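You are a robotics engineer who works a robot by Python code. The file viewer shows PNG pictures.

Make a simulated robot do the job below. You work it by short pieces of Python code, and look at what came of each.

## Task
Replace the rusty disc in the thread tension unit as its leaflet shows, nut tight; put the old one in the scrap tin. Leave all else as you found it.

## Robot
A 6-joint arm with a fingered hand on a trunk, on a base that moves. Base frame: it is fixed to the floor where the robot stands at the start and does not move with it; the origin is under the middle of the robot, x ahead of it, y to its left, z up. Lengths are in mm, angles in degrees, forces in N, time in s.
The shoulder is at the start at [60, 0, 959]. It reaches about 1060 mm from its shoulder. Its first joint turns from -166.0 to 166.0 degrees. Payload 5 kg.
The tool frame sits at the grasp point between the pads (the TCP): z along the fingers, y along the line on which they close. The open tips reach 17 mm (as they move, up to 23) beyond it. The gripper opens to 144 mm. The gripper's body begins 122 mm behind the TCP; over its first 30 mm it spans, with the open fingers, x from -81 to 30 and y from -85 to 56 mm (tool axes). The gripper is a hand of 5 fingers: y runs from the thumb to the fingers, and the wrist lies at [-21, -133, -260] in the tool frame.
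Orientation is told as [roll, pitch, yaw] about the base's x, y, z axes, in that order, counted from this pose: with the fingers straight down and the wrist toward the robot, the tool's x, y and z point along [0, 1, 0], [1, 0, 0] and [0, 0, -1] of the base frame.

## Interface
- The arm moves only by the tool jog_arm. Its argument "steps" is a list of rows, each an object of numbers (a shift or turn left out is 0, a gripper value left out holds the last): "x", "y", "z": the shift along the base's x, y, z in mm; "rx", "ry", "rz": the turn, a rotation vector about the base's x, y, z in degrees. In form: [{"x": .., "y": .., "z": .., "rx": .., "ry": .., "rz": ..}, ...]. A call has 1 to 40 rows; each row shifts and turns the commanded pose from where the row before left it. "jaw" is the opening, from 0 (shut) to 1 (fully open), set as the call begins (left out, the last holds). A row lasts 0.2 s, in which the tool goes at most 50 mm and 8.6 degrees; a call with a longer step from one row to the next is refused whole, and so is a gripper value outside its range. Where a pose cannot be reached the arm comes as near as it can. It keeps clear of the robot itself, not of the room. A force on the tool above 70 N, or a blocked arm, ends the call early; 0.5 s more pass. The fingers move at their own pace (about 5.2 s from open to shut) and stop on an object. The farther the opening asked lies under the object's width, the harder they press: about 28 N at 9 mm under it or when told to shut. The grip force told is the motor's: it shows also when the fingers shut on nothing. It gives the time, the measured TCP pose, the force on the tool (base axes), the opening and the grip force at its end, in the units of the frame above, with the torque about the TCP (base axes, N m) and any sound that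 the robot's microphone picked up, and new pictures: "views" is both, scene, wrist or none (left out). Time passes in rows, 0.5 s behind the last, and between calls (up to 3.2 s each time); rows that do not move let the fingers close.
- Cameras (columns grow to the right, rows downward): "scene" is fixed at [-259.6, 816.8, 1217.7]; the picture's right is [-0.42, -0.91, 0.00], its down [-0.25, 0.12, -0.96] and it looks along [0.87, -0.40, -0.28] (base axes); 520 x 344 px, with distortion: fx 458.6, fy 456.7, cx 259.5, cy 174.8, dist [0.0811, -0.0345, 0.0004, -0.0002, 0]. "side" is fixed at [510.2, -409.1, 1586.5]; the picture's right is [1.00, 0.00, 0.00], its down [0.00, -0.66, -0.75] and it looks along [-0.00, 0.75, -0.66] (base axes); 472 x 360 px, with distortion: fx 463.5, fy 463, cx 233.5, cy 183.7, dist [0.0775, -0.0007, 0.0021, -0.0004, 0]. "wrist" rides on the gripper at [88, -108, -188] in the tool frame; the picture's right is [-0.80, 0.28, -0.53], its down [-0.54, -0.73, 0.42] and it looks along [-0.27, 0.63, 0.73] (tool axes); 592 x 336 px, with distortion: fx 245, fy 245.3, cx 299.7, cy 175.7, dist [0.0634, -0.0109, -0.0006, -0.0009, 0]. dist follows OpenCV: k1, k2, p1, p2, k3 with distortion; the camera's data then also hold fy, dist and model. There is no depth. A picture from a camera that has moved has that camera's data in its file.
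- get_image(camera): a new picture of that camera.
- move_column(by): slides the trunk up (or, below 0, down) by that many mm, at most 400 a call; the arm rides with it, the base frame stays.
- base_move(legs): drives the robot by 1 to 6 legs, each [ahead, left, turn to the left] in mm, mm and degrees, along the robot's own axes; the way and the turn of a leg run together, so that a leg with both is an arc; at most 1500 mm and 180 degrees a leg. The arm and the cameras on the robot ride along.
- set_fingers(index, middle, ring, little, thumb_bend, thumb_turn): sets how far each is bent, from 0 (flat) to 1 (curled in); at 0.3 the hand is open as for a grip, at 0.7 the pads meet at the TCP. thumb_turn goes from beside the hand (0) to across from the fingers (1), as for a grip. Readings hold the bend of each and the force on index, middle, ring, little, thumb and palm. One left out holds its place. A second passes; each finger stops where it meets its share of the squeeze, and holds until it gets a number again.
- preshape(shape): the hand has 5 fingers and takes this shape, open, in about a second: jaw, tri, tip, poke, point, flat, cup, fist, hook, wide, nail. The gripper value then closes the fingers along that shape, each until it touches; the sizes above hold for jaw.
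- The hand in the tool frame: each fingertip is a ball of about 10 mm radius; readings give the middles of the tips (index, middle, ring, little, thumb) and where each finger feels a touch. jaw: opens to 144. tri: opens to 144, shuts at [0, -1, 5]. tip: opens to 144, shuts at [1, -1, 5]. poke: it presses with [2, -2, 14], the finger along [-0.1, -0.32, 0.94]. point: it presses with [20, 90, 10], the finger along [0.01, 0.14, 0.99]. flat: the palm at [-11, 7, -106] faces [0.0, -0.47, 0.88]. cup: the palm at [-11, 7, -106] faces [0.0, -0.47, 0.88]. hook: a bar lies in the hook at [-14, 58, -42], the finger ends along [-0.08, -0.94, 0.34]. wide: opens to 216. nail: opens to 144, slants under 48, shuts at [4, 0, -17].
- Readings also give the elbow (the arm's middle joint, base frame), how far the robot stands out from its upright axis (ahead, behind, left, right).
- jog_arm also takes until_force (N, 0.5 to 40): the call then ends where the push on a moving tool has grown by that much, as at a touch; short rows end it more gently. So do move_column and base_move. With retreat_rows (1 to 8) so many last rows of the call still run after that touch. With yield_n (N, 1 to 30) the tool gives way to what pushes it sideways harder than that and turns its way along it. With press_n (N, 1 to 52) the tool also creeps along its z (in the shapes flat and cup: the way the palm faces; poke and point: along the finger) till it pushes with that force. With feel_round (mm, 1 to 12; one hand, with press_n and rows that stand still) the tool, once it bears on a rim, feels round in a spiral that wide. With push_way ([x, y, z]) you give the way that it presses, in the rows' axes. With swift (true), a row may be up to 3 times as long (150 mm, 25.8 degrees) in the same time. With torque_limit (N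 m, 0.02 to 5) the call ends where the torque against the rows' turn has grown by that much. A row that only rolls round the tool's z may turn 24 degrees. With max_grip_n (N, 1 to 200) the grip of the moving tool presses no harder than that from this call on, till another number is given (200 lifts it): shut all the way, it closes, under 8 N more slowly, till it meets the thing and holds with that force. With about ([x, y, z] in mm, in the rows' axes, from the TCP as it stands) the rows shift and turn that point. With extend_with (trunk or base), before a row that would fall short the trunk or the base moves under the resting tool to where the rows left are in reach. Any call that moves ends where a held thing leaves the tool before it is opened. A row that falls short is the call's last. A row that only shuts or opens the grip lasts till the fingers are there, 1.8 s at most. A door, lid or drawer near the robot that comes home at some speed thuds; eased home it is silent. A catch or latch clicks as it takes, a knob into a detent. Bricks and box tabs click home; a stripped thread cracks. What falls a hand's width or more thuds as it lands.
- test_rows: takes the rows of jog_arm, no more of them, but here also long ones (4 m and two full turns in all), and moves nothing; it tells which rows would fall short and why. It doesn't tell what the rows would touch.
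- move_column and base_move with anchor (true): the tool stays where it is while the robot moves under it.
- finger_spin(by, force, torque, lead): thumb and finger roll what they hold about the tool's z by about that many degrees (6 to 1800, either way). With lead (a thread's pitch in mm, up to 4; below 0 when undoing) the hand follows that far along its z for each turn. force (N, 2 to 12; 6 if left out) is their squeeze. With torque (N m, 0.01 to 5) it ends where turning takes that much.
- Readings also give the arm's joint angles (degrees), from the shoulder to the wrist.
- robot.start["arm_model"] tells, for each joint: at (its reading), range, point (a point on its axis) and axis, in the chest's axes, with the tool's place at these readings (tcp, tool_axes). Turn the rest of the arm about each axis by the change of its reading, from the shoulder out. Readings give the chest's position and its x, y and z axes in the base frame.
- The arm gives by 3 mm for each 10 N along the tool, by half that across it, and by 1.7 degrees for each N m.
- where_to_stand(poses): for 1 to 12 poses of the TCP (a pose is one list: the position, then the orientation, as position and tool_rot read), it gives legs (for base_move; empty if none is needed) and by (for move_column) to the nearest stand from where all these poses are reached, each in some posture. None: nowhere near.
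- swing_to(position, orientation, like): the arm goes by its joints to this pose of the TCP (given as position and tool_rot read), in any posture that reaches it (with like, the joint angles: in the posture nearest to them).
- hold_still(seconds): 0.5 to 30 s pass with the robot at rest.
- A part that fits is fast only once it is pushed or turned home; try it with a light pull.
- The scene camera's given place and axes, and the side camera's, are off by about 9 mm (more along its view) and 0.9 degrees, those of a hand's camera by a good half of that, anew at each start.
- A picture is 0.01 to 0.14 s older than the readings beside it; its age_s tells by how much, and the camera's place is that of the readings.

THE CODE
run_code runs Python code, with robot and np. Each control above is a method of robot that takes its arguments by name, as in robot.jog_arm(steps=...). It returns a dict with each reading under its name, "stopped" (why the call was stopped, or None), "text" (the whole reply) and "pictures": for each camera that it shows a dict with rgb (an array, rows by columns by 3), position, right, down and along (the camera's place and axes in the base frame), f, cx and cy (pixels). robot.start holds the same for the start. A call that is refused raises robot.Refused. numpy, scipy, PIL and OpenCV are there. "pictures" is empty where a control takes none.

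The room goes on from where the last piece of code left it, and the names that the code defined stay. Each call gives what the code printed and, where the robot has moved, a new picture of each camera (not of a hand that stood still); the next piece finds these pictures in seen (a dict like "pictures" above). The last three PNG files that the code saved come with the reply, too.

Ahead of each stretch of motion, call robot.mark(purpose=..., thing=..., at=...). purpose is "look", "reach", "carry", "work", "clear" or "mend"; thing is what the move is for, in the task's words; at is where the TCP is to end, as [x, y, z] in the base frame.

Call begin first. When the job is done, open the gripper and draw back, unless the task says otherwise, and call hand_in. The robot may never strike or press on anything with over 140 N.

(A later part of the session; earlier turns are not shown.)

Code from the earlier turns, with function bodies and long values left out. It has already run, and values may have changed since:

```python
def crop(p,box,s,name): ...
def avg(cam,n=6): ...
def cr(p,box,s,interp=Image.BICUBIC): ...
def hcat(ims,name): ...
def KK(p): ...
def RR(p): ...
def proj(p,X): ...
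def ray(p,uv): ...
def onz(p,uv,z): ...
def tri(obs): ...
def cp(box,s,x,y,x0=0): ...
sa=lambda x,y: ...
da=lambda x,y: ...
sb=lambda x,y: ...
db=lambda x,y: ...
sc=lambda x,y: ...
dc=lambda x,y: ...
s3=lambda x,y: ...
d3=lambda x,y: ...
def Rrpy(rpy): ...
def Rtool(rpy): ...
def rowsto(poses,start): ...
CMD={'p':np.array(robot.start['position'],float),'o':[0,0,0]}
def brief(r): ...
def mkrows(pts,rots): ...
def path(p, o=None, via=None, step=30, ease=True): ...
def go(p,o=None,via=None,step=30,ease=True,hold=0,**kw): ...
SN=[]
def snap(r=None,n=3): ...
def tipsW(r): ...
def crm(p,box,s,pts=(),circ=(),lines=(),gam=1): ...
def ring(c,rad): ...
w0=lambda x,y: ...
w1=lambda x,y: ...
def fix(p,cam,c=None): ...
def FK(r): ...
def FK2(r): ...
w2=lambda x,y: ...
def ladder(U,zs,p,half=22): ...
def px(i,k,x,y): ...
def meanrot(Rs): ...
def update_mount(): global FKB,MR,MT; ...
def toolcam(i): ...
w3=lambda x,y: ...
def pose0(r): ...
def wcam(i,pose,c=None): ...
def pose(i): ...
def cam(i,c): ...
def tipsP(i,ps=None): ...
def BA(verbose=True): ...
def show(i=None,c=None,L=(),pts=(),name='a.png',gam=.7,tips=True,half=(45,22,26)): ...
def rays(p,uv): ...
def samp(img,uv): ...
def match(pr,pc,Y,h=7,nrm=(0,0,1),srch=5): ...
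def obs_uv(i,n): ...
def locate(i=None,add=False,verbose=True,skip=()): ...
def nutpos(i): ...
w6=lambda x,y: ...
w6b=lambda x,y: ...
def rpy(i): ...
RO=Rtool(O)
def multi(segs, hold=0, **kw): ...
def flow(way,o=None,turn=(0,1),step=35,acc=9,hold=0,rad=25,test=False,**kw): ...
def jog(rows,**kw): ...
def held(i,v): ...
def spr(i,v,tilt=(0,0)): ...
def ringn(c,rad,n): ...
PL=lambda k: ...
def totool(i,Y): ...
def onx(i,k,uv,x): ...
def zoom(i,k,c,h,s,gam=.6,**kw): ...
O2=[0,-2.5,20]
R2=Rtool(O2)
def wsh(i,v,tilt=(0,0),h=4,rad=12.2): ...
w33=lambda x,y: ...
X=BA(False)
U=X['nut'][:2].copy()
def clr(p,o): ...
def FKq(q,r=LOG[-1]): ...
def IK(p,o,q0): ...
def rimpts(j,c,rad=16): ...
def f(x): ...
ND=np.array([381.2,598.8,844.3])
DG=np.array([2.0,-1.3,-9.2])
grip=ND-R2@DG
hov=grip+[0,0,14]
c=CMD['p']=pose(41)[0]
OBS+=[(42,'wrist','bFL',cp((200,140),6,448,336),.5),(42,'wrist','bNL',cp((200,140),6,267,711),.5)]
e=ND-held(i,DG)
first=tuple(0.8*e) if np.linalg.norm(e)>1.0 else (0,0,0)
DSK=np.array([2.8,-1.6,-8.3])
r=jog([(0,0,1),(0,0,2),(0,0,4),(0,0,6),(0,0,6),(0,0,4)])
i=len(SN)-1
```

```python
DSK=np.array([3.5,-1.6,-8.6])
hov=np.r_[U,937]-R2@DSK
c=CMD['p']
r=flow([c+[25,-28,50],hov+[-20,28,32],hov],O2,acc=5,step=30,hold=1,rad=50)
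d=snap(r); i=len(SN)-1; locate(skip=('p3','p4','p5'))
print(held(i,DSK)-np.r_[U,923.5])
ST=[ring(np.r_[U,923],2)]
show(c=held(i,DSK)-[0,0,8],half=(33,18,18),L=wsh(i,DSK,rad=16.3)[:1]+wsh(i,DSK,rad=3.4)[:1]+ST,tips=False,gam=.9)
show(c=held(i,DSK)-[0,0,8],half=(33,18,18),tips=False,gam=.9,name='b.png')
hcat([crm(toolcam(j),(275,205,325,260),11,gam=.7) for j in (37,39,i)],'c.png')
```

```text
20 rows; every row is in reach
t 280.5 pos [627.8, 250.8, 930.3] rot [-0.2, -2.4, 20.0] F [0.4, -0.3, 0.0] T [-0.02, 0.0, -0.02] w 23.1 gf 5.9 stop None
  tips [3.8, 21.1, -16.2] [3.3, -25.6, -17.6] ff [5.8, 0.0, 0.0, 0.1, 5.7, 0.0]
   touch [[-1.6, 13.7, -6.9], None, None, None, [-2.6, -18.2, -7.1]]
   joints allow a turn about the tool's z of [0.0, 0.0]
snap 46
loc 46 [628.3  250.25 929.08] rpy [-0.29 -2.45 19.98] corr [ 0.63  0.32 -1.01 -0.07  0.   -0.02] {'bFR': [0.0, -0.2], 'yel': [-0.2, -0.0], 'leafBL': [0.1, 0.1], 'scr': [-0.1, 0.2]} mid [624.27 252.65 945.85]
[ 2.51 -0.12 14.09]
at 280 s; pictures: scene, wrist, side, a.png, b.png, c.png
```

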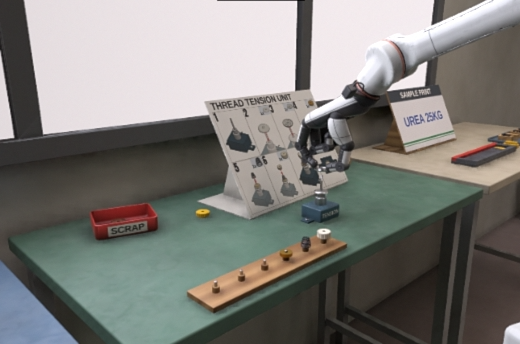

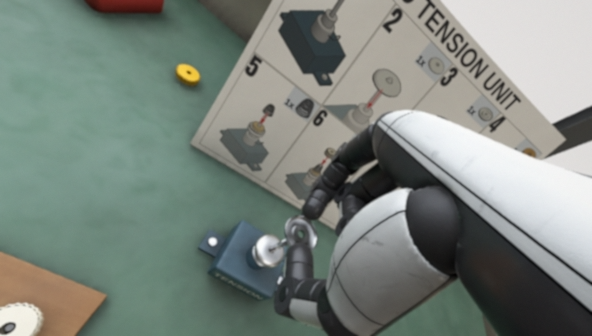

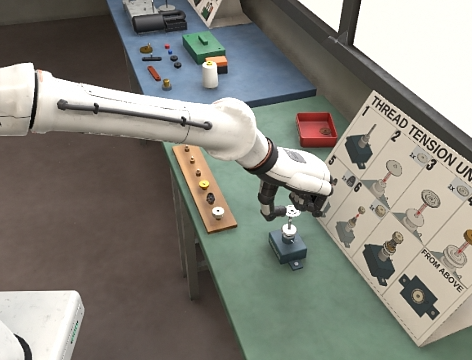

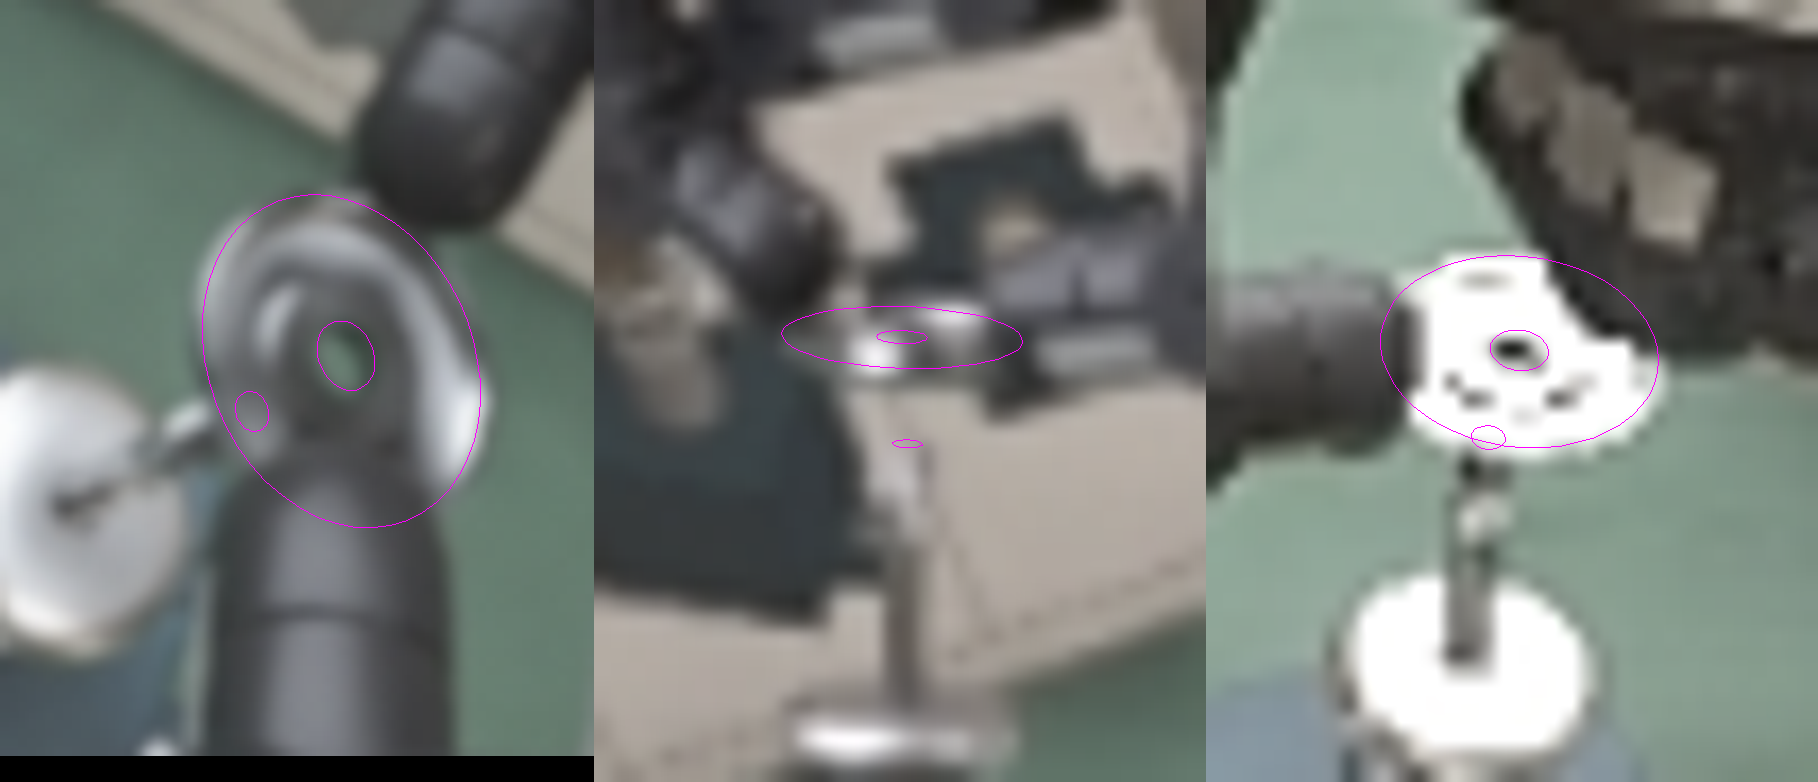

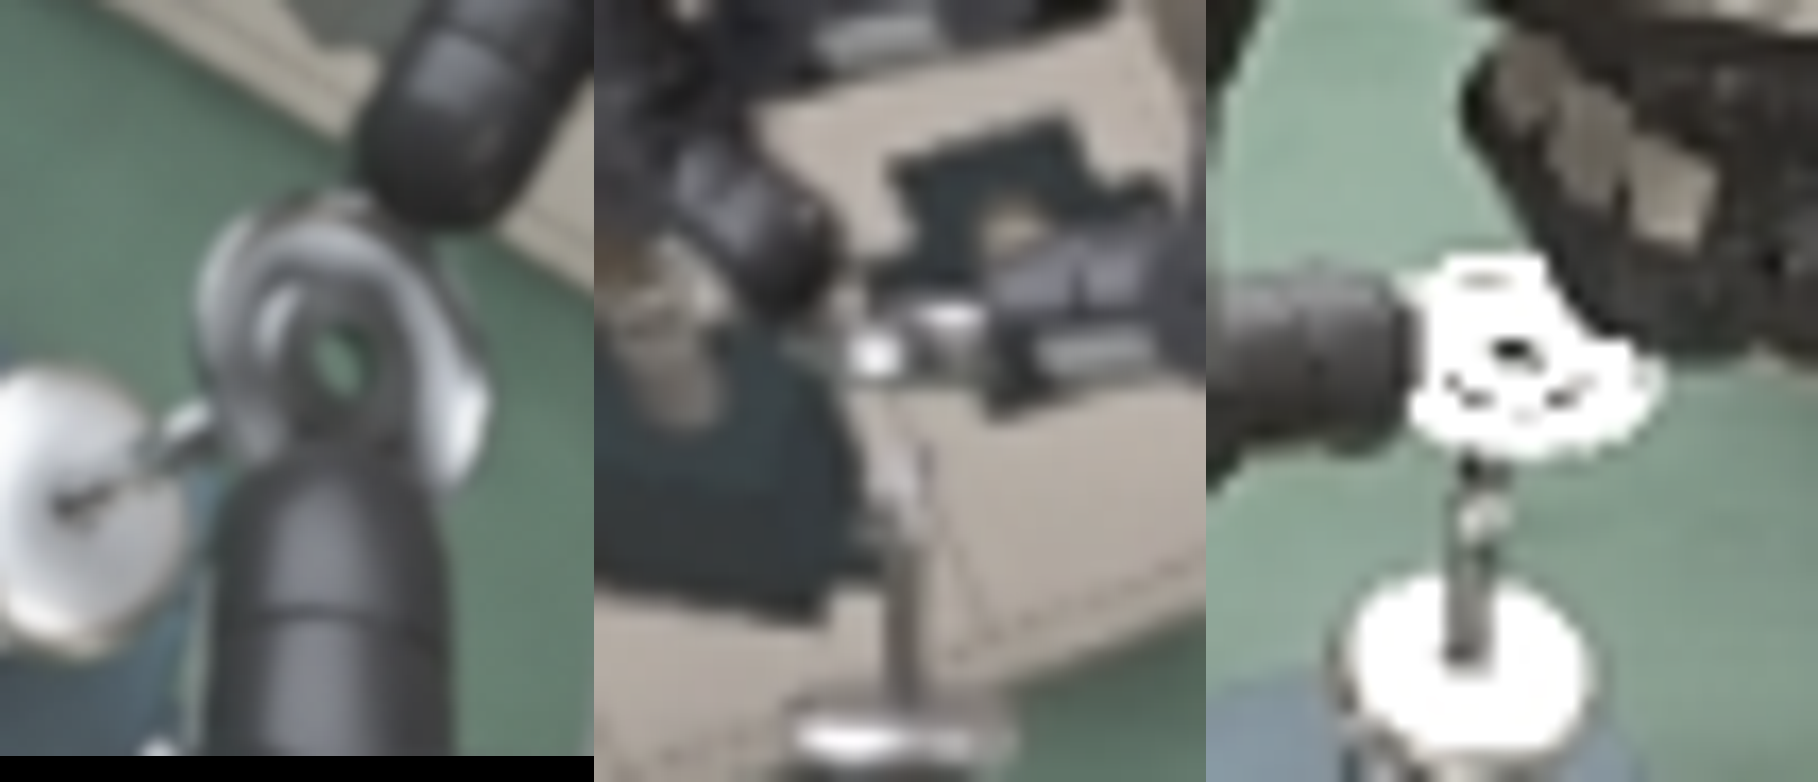

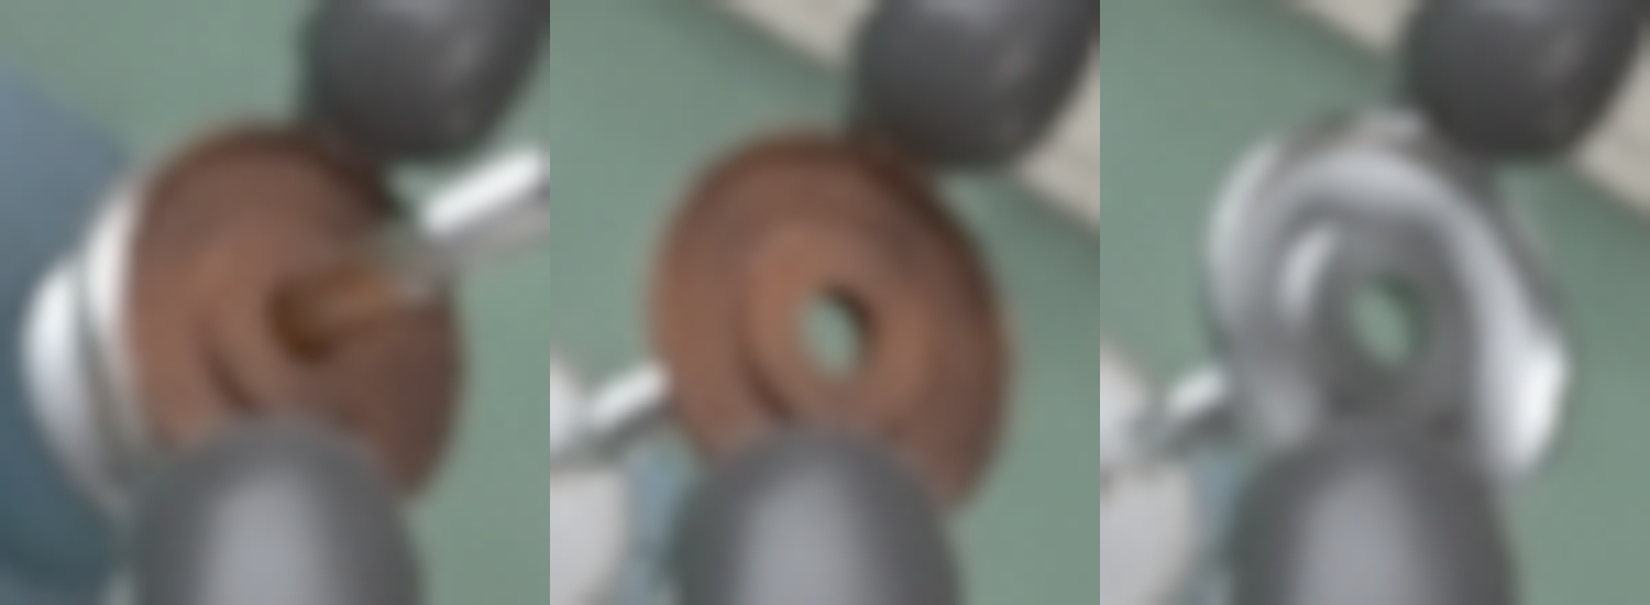

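```python
SK=('p3','p4','p5')
r=jog([(-1.0,0.05,-2.5),(-.8,0.05,-3),(0,0,0)])
d=snap(r); i=len(SN)-1; locate(skip=SK)
print(held(i,DSK)-np.r_[U,923.5])
show(c=held(i,DSK)-[0,0,8],half=(33,18,18),L=wsh(i,DSK,rad=16.3)[:1]+wsh(i,DSK,rad=3.4)[:1]+ST,tips=False,gam=.9)
```

```text
t 281.1 pos [625.1, 249.3, 921.7] rot [-0.5, -2.5, 20.2] F [0.8, 0.4, -0.6] T [0.0, 0.01, 0.0] w 23.1 gf 6.0 stop None
  tips [3.8, 21.1, -16.2] [3.3, -25.6, -17.6] ff [5.6, 0.1, 0.1, 0.0, 5.7, 0.0]
   touch [[-1.1, 14.4, -6.7], None, None, None, [-1.8, -17.7, -8.1]]
   joints allow a turn about the tool's z of [0.0, 0.0]
snap 47
loc 47 [625.78 250.45 921.56] rpy [-0.36 -2.51 20.03] corr [ 0.86  0.87 -0.27  0.05 -0.04 -0.07] {'bFR': [0.1, -0.2], 'yel': [-0.0, -0.1], 'leafBL': [0.0, 0.1], 'scr': [-0.1, 0.1]} mid [621.72 252.86 938.32]
[-0.03  0.08  6.55]
at 281 s; pictures: scene, wrist, side, a.png
```

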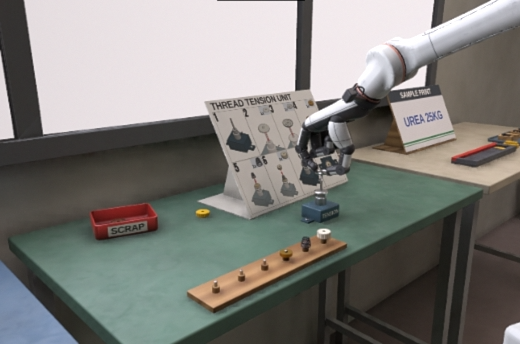

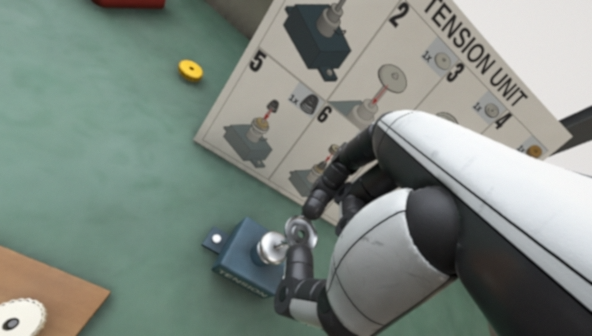

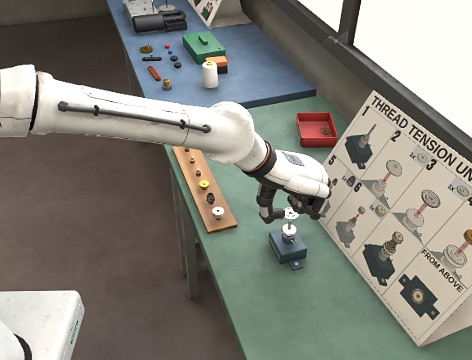

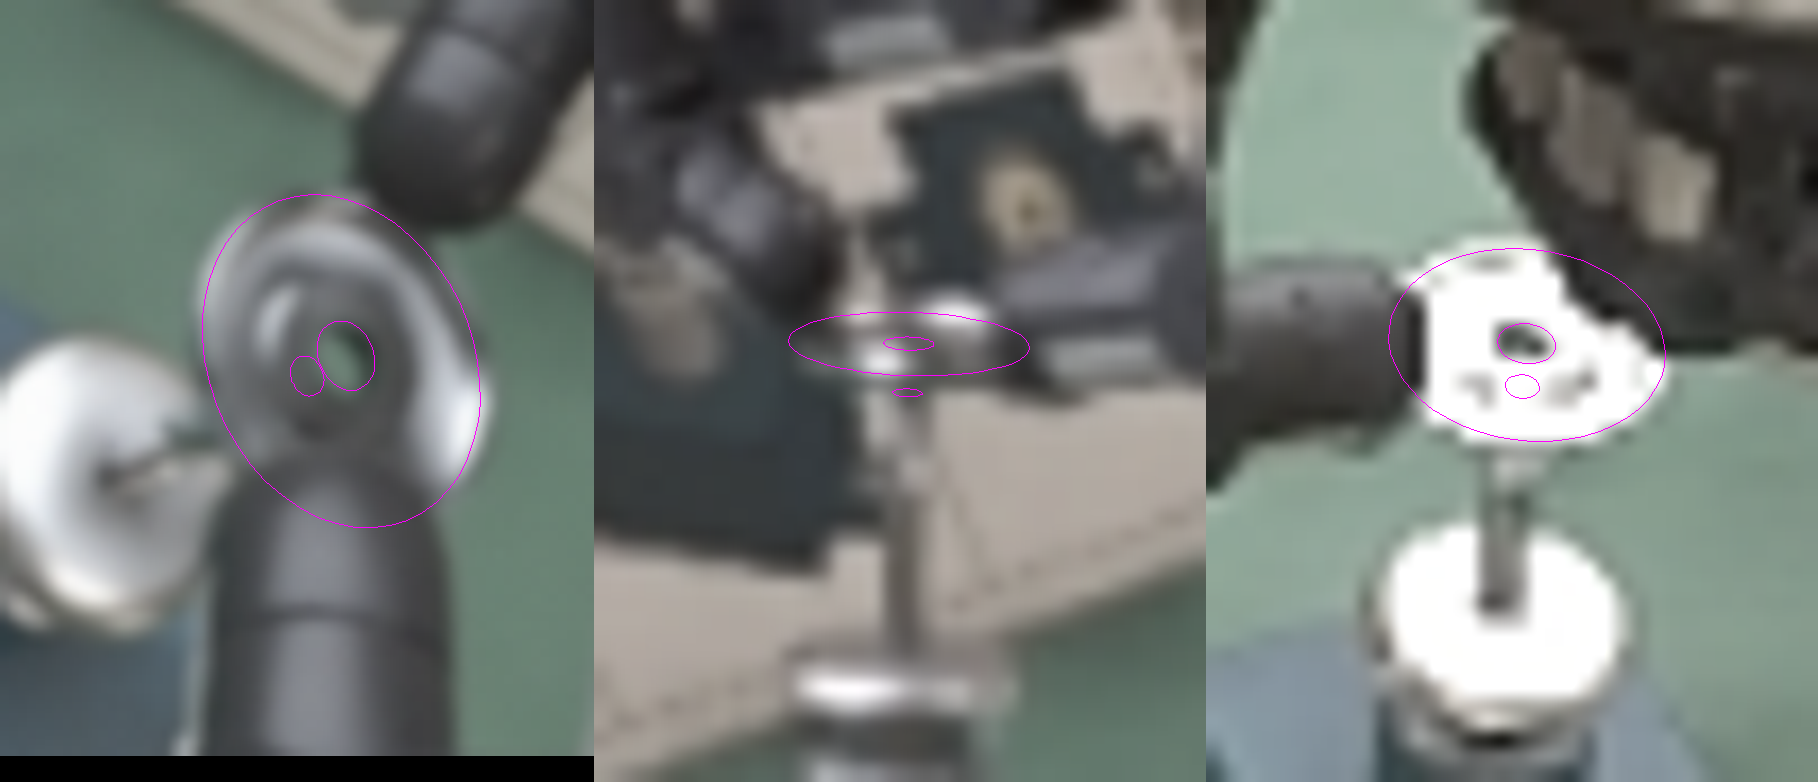

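```python
r=jog([(0,0,-1)]*4+[(0,0,-2)]*6+[(0,0,0)]*2,until_force=3)
d=snap(r); i=len(SN)-1; locate(skip=SK)
print(held(i,DSK)-np.r_[U,888.8])
show(c=held(i,DSK)-[0,0,8],half=(33,18,18),L=wsh(i,DSK,rad=16.3)[:1]+ST,tips=False,gam=.9)
```

```text
t 283.7 pos [626.2, 250.6, 906.9] rot [-0.4, -2.7, 20.0] F [-0.2, -0.4, 0.4] T [0.03, 0.0, 0.02] w 21.9 gf 6.2 stop None
  tips [3.7, 21.6, -14.4] [3.3, -25.5, -18.2] ff [5.6, 0.0, 0.0, 0.0, 5.6, 0.1]
   mean force [-0.25, -0.31, 0.43]
   touch [[-0.8, 15.0, -5.8], None, None, None, [-2.4, -16.7, -8.0]]
   joints allow a turn about the tool's z of [0.0, 0.0]
snap 48
loc 48 [626.24 250.72 906.31] rpy [-0.4  -2.61 19.97] corr [ 0.33  0.36 -0.49 -0.03  0.01 -0.08] {'bFR': [-0.0, -0.3], 'yel': [-0.1, -0.0], 'leafBL': [0.1, 0.2], 'scr': [-0.1, 0.1]} mid [622.48 253.2  922.48]
[ 0.42  0.36 26.01]
at 284 s; pictures: scene, wrist, side, a.png
```

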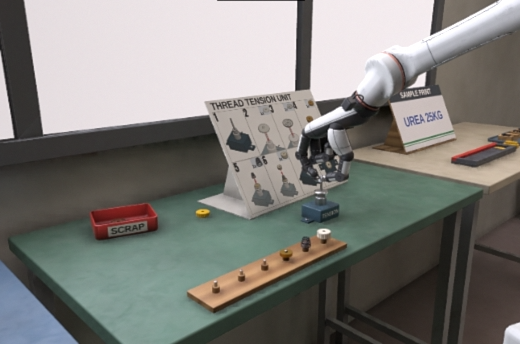

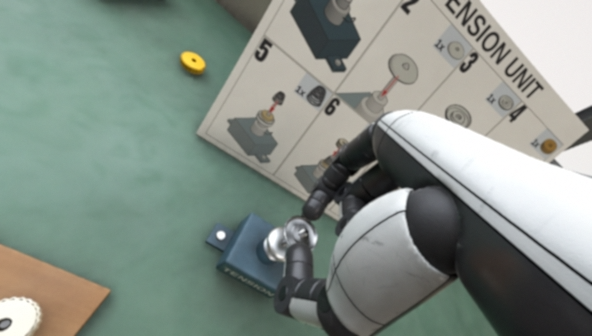

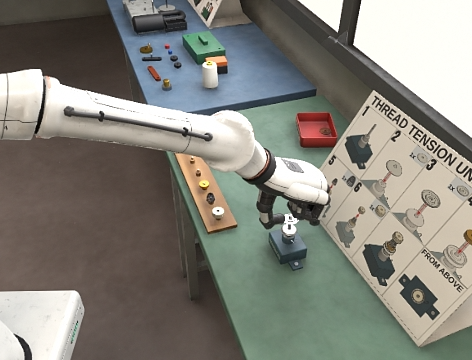

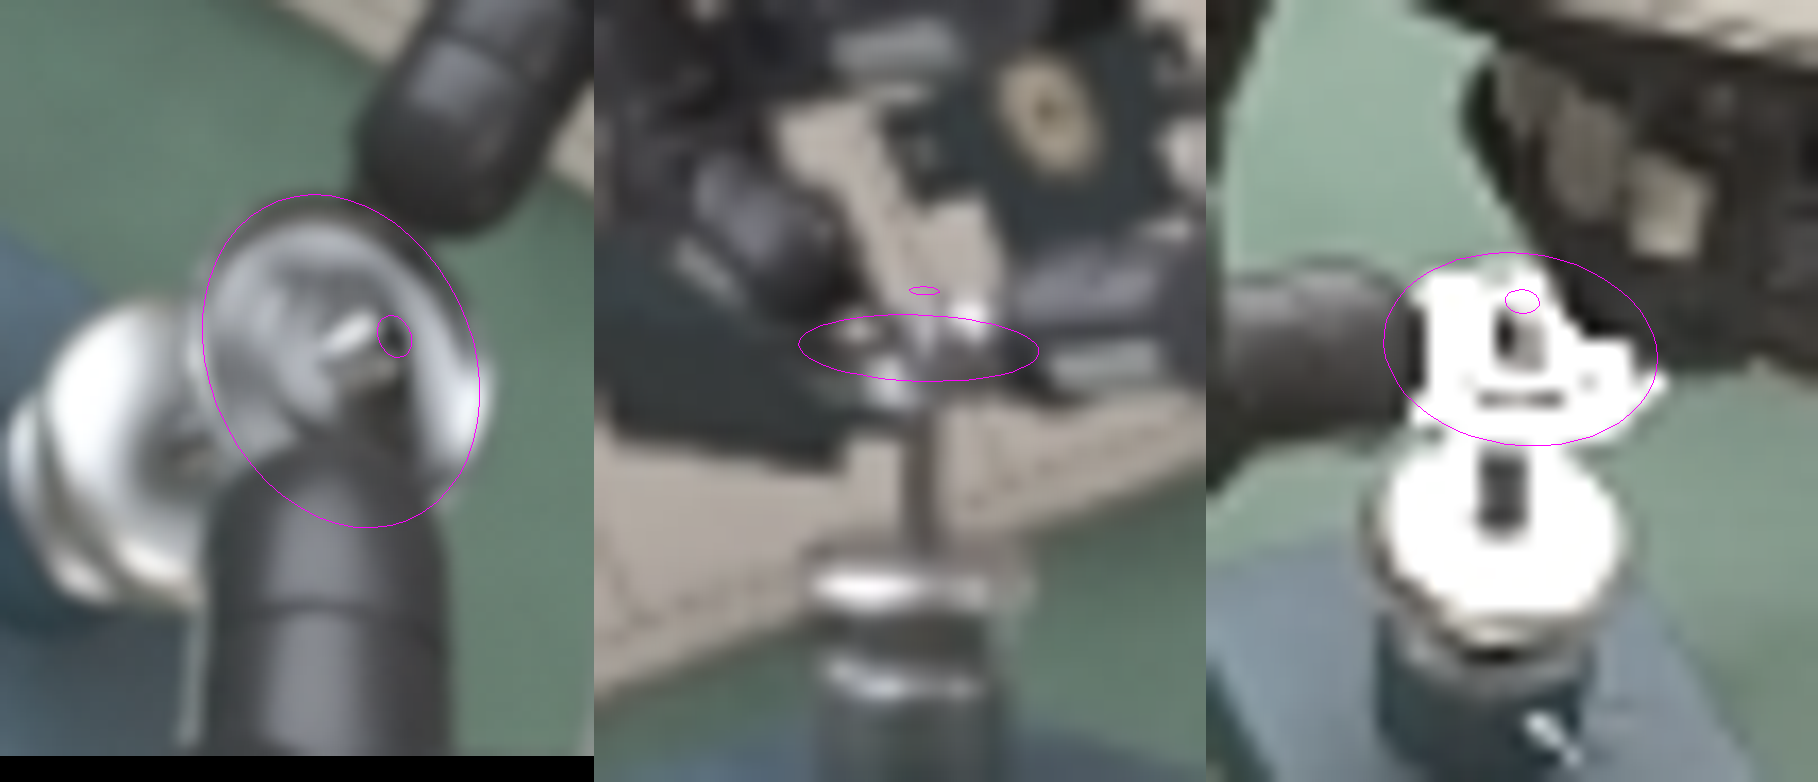

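```python
r=jog([(-.1,-.1,-2)]+[(0,0,-3)]*7+[(0,0,-1.5)]*2+[(0,0,-1)]*2,until_force=2.5)
d=snap(r); i=len(SN)-1; locate(skip=SK)
print(held(i,DSK)-np.r_[U,888.8])
show(c=np.r_[U,890],tips=False,half=(33,20,20),L=[ring(np.r_[U,888.8],16.3)],gam=.9)
```

```text
t 285.7 pos [625.1, 250.1, 890.5] rot [-0.4, -2.4, 20.0] F [0.0, 0.7, 0.1] T [-0.03, 0.0, -0.02] w 22.2 gf 6.0 stop stopped in row 8: the force on the tool changed by as much as was asked; the commanded pose now lies on the row's line, as far along as the tool got
  tips [3.7, 21.6, -14.4] [3.3, -25.5, -18.2] ff [6.2, 0.1, 0.0, 0.0, 5.9, 0.1]
   touch [[-0.2, 15.7, -6.4], None, None, None, [-1.5, -17.5, -6.8]]
   joints allow a turn about the tool's z of [0.0, 0.0]
   stopped in row 8 the force on the tool changed by as much as was asked; the commanded pose now lies on the row's line, as far along as the tool got
snap 49
loc 49 [625.69 250.18 890.42] rpy [-0.33 -2.5  20.  ] corr [ 0.77  0.24 -0.16  0.04 -0.04 -0.02] {'bFR': [0.2, -0.2], 'yel': [-0.1, -0.2], 'leafBL': [0.2, 0.2], 'scr': [-0.3, 0.2]} mid [621.96 252.65 906.6 ]
[-0.12 -0.18 10.12]
at 286 s; pictures: scene, wrist, side, a.png
```

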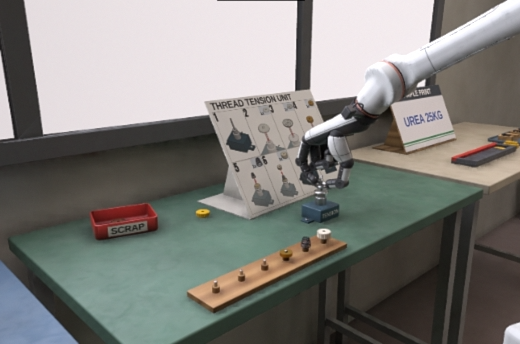

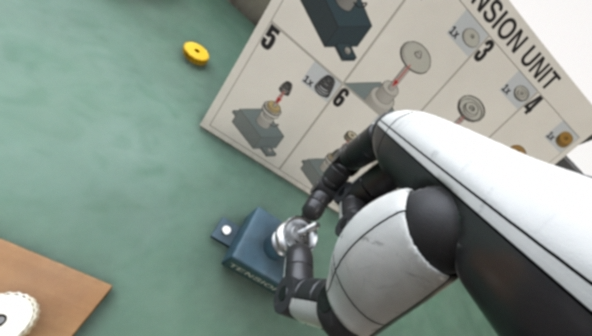

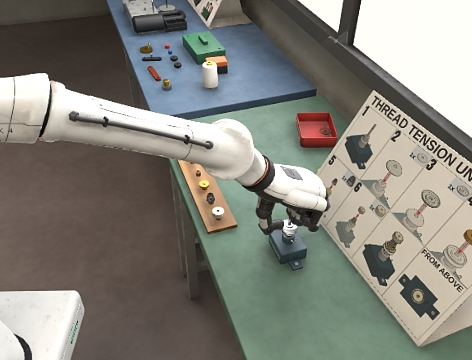

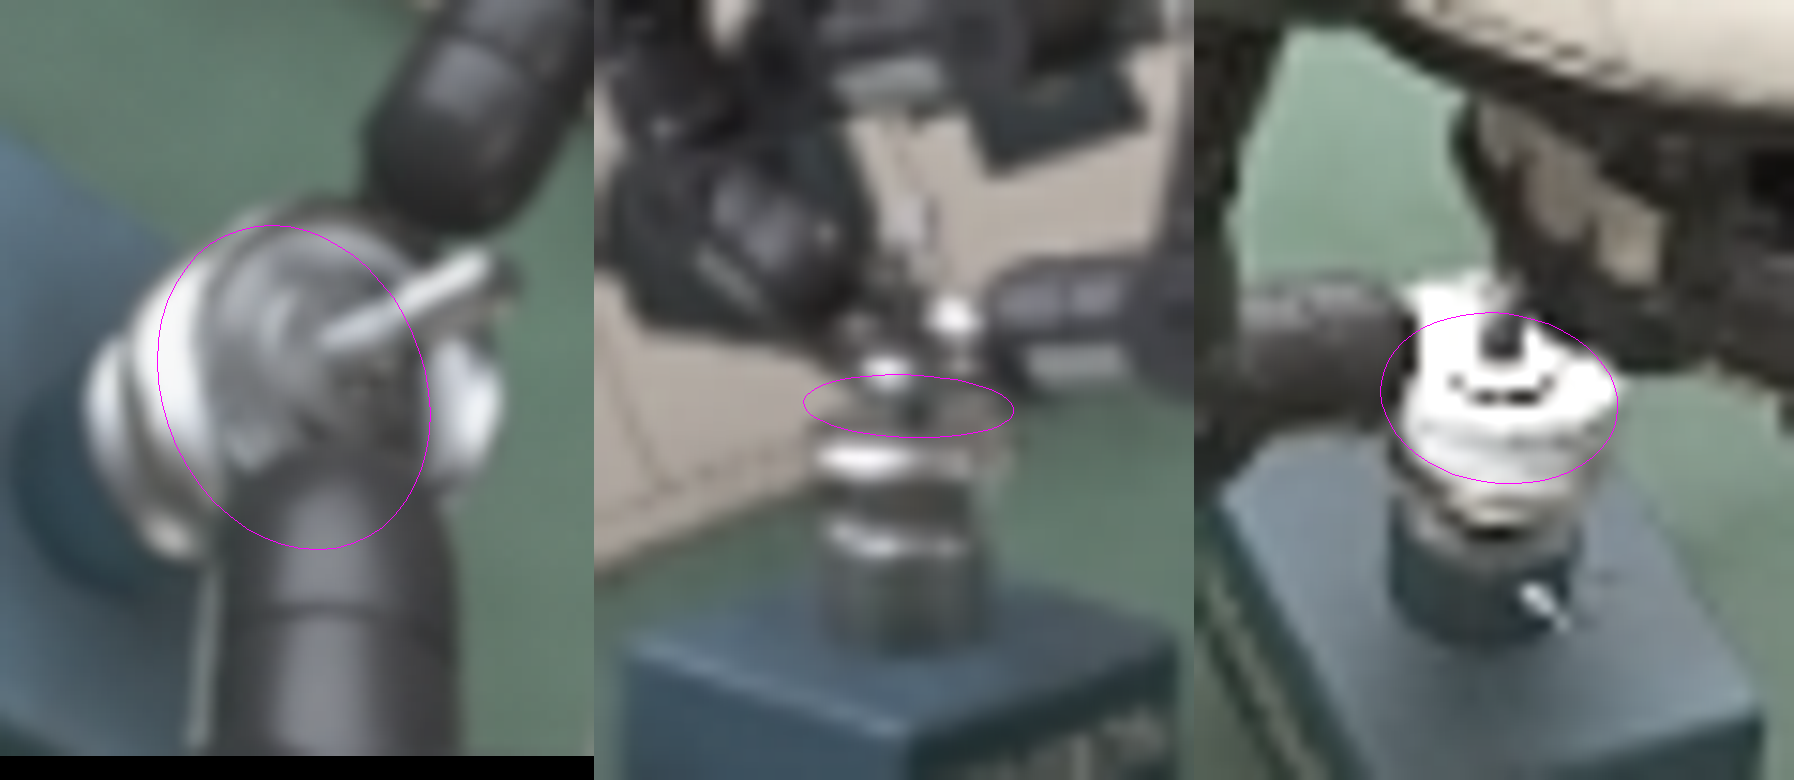

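```python
r=jog([(.1,.2,-1.5)]+[(0,0,-1.5)]*5+[(0,0,-1),(0,0,0)],until_force=4)
d=snap(r); i=len(SN)-1; locate(skip=SK)
e=held(i,DSK)-np.r_[U,888.8]; print(e)
if e[2]<4:
    robot.mark(purpose='clear',thing='new disc on the stud',at=(pose(i)[0]+[0,0,50]).tolist())
    r=jog([(0,0,0)],jaw=0.245)
    d=snap(r); i=len(SN)-1; locate(skip=SK)
show(c=np.r_[U,890],tips=False,half=(33,20,20),L=[ring(np.r_[U,888.8],16.3)],gam=.9)
```

```text
t 287.6 pos [623.7, 250.0, 882.5] rot [-0.4, -2.6, 20.0] F [1.7, 0.7, 0.1] T [0.02, 0.01, 0.01] w 22.2 gf 6.0 stop None
  tips [3.7, 21.6, -14.4] [3.3, -25.5, -18.2] ff [7.7, 0.1, 0.0, 0.0, 4.9, 0.1]
   touch [[-0.3, 15.2, -5.7], None, None, None, [-2.5, -16.8, -7.1]]
   joints allow a turn about the tool's z of [0.0, 0.0]
snap 50
loc 50 [625.35 250.43 881.4 ] rpy [-0.38 -2.6  19.97] corr [ 0.81  0.32 -1.02 -0.07  0.02 -0.05] {'bFR': [0.2, -0.5], 'yel': [-0.1, -0.0], 'leafBL': [-0.0, 0.5], 'scr': [-0.3, 0.3]} mid [621.59 252.91 897.57]
[-0.47  0.07  1.09]
t 289.3 pos [623.9, 250.1, 882.2] rot [-0.4, -2.5, 19.9] F [0.0, -0.3, 1.0] T [0.0, -0.05, 0.02] w 36.5 gf 0.0 stop None
  tips [3.0, 27.4, -16.1] [3.8, -28.9, -18.8] ff [0.0, 0.0, 0.0, 0.0, 0.0, 0.0]
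   mean force [0.45, 0.57, 0.39]
   joints allow a turn about the tool's z of [0.0, 0.0]
snap 51
loc 51 [625.55 250.28 881.16] rpy [-0.39 -2.53 19.98] corr [ 0.88  0.16 -0.9  -0.05  0.   -0.01] {'bFR': [0.3, -0.4], 'yel': [-0.2, -0.1], 'leafBL': [-0.0, 0.5], 'scr': [-0.3, 0.3]} mid [622.92 253.07 898.54]
at 289 s; pictures: scene, wrist, side, a.png
```

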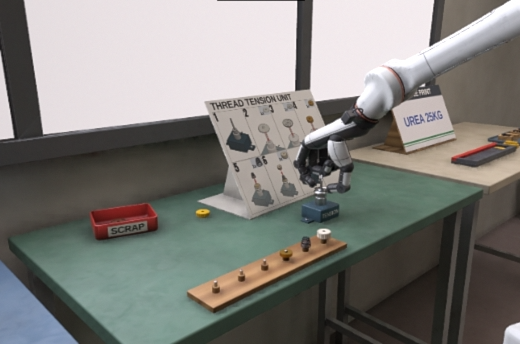

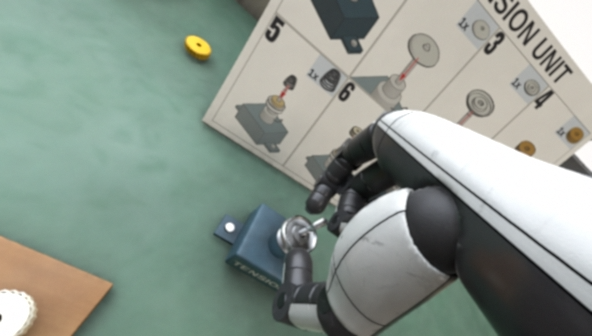

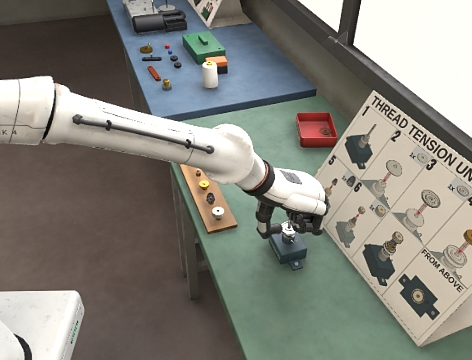

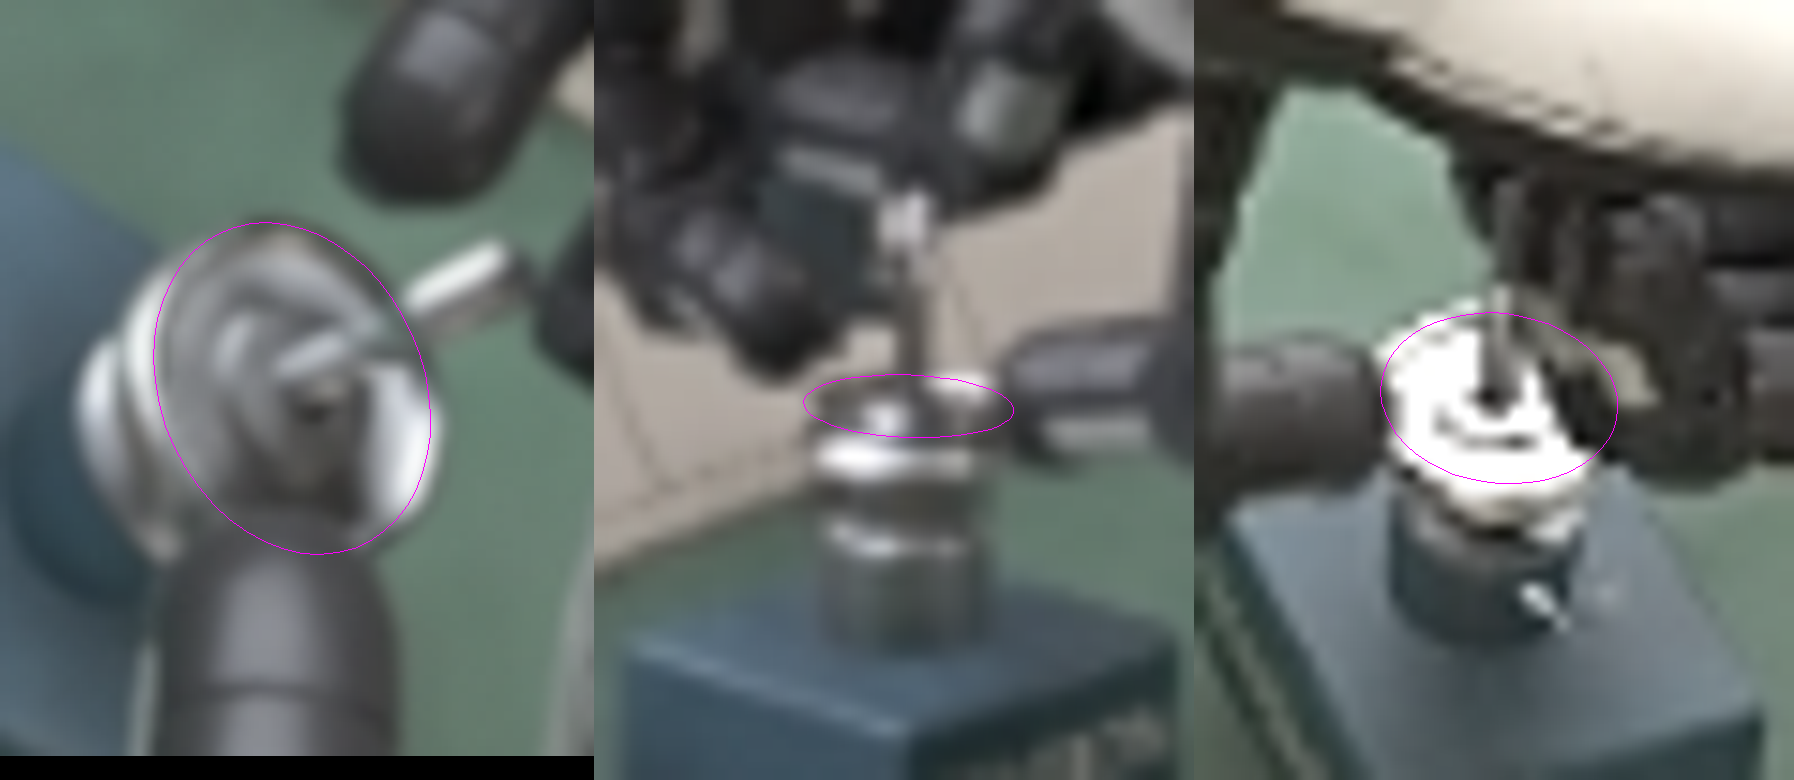

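```python
WP=np.r_[X['p3'][:2]+[-.2,-.4],845.2]; WG=np.array([2.5,-1.0,-9.2])
grip=WP-R2@WG; hov=grip+[0,0,13]
robot.mark(purpose='reach',thing='brass washer',at=grip.tolist())
c=CMD['p']
r=flow([c+[0,0,72],hov+[8,-8,55],hov],O2,acc=7,hold=1,rad=25)
d=snap(r); i=len(SN)-1; SB=('p3','p4','p5','bNR','bFR'); locate(skip=SB)
print(totool(i,WP))
show(c=WP,tips=False,half=(33,18,18),L=[ring(WP,12.2),ring(WP-[0,0,5],12.2)])
hcat([crm(cam(j,'scene'),(305,170,337,210),14,gam=.8) for j in (33,42,i)],'b.png')
hcat([crm(cam(j,'side'),(273,210,305,250),14,gam=1.3) for j in (33,42,i)],'c.png')
```

```text
15 rows; every row is in reach
t 292.7 pos [438.1, 440.6, 850.8] rot [-0.4, -2.7, 20.0] F [-0.2, 0.4, 0.2] T [0.0, 0.01, 0.0] w 36.5 gf 0.0 stop None
  tips [3.3, 29.4, -15.9] [3.8, -28.9, -18.8] ff [0.0, 0.1, 0.1, 0.1, 0.0, 0.1]
   joints allow a turn about the tool's z of [190.0, -10.0]
snap 52
loc 52 [437.99 441.43 849.5 ] rpy [-0.29 -2.66 20.01] corr [ 0.14  0.52 -1.22  0.06 -0.    0.02] {'p1': [-0.1, -0.0], 'p2': [0.0, 0.3], 'bFL': [-0.1, -0.1], 'bNL': [0.2, -0.0], 'yel': [-0.1, -0.1]} mid [436.22 444.65 866.82]
[ 2.08 -1.76  4.21]
at 293 s; pictures: scene, wrist, side, a.png, b.png, c.png
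```

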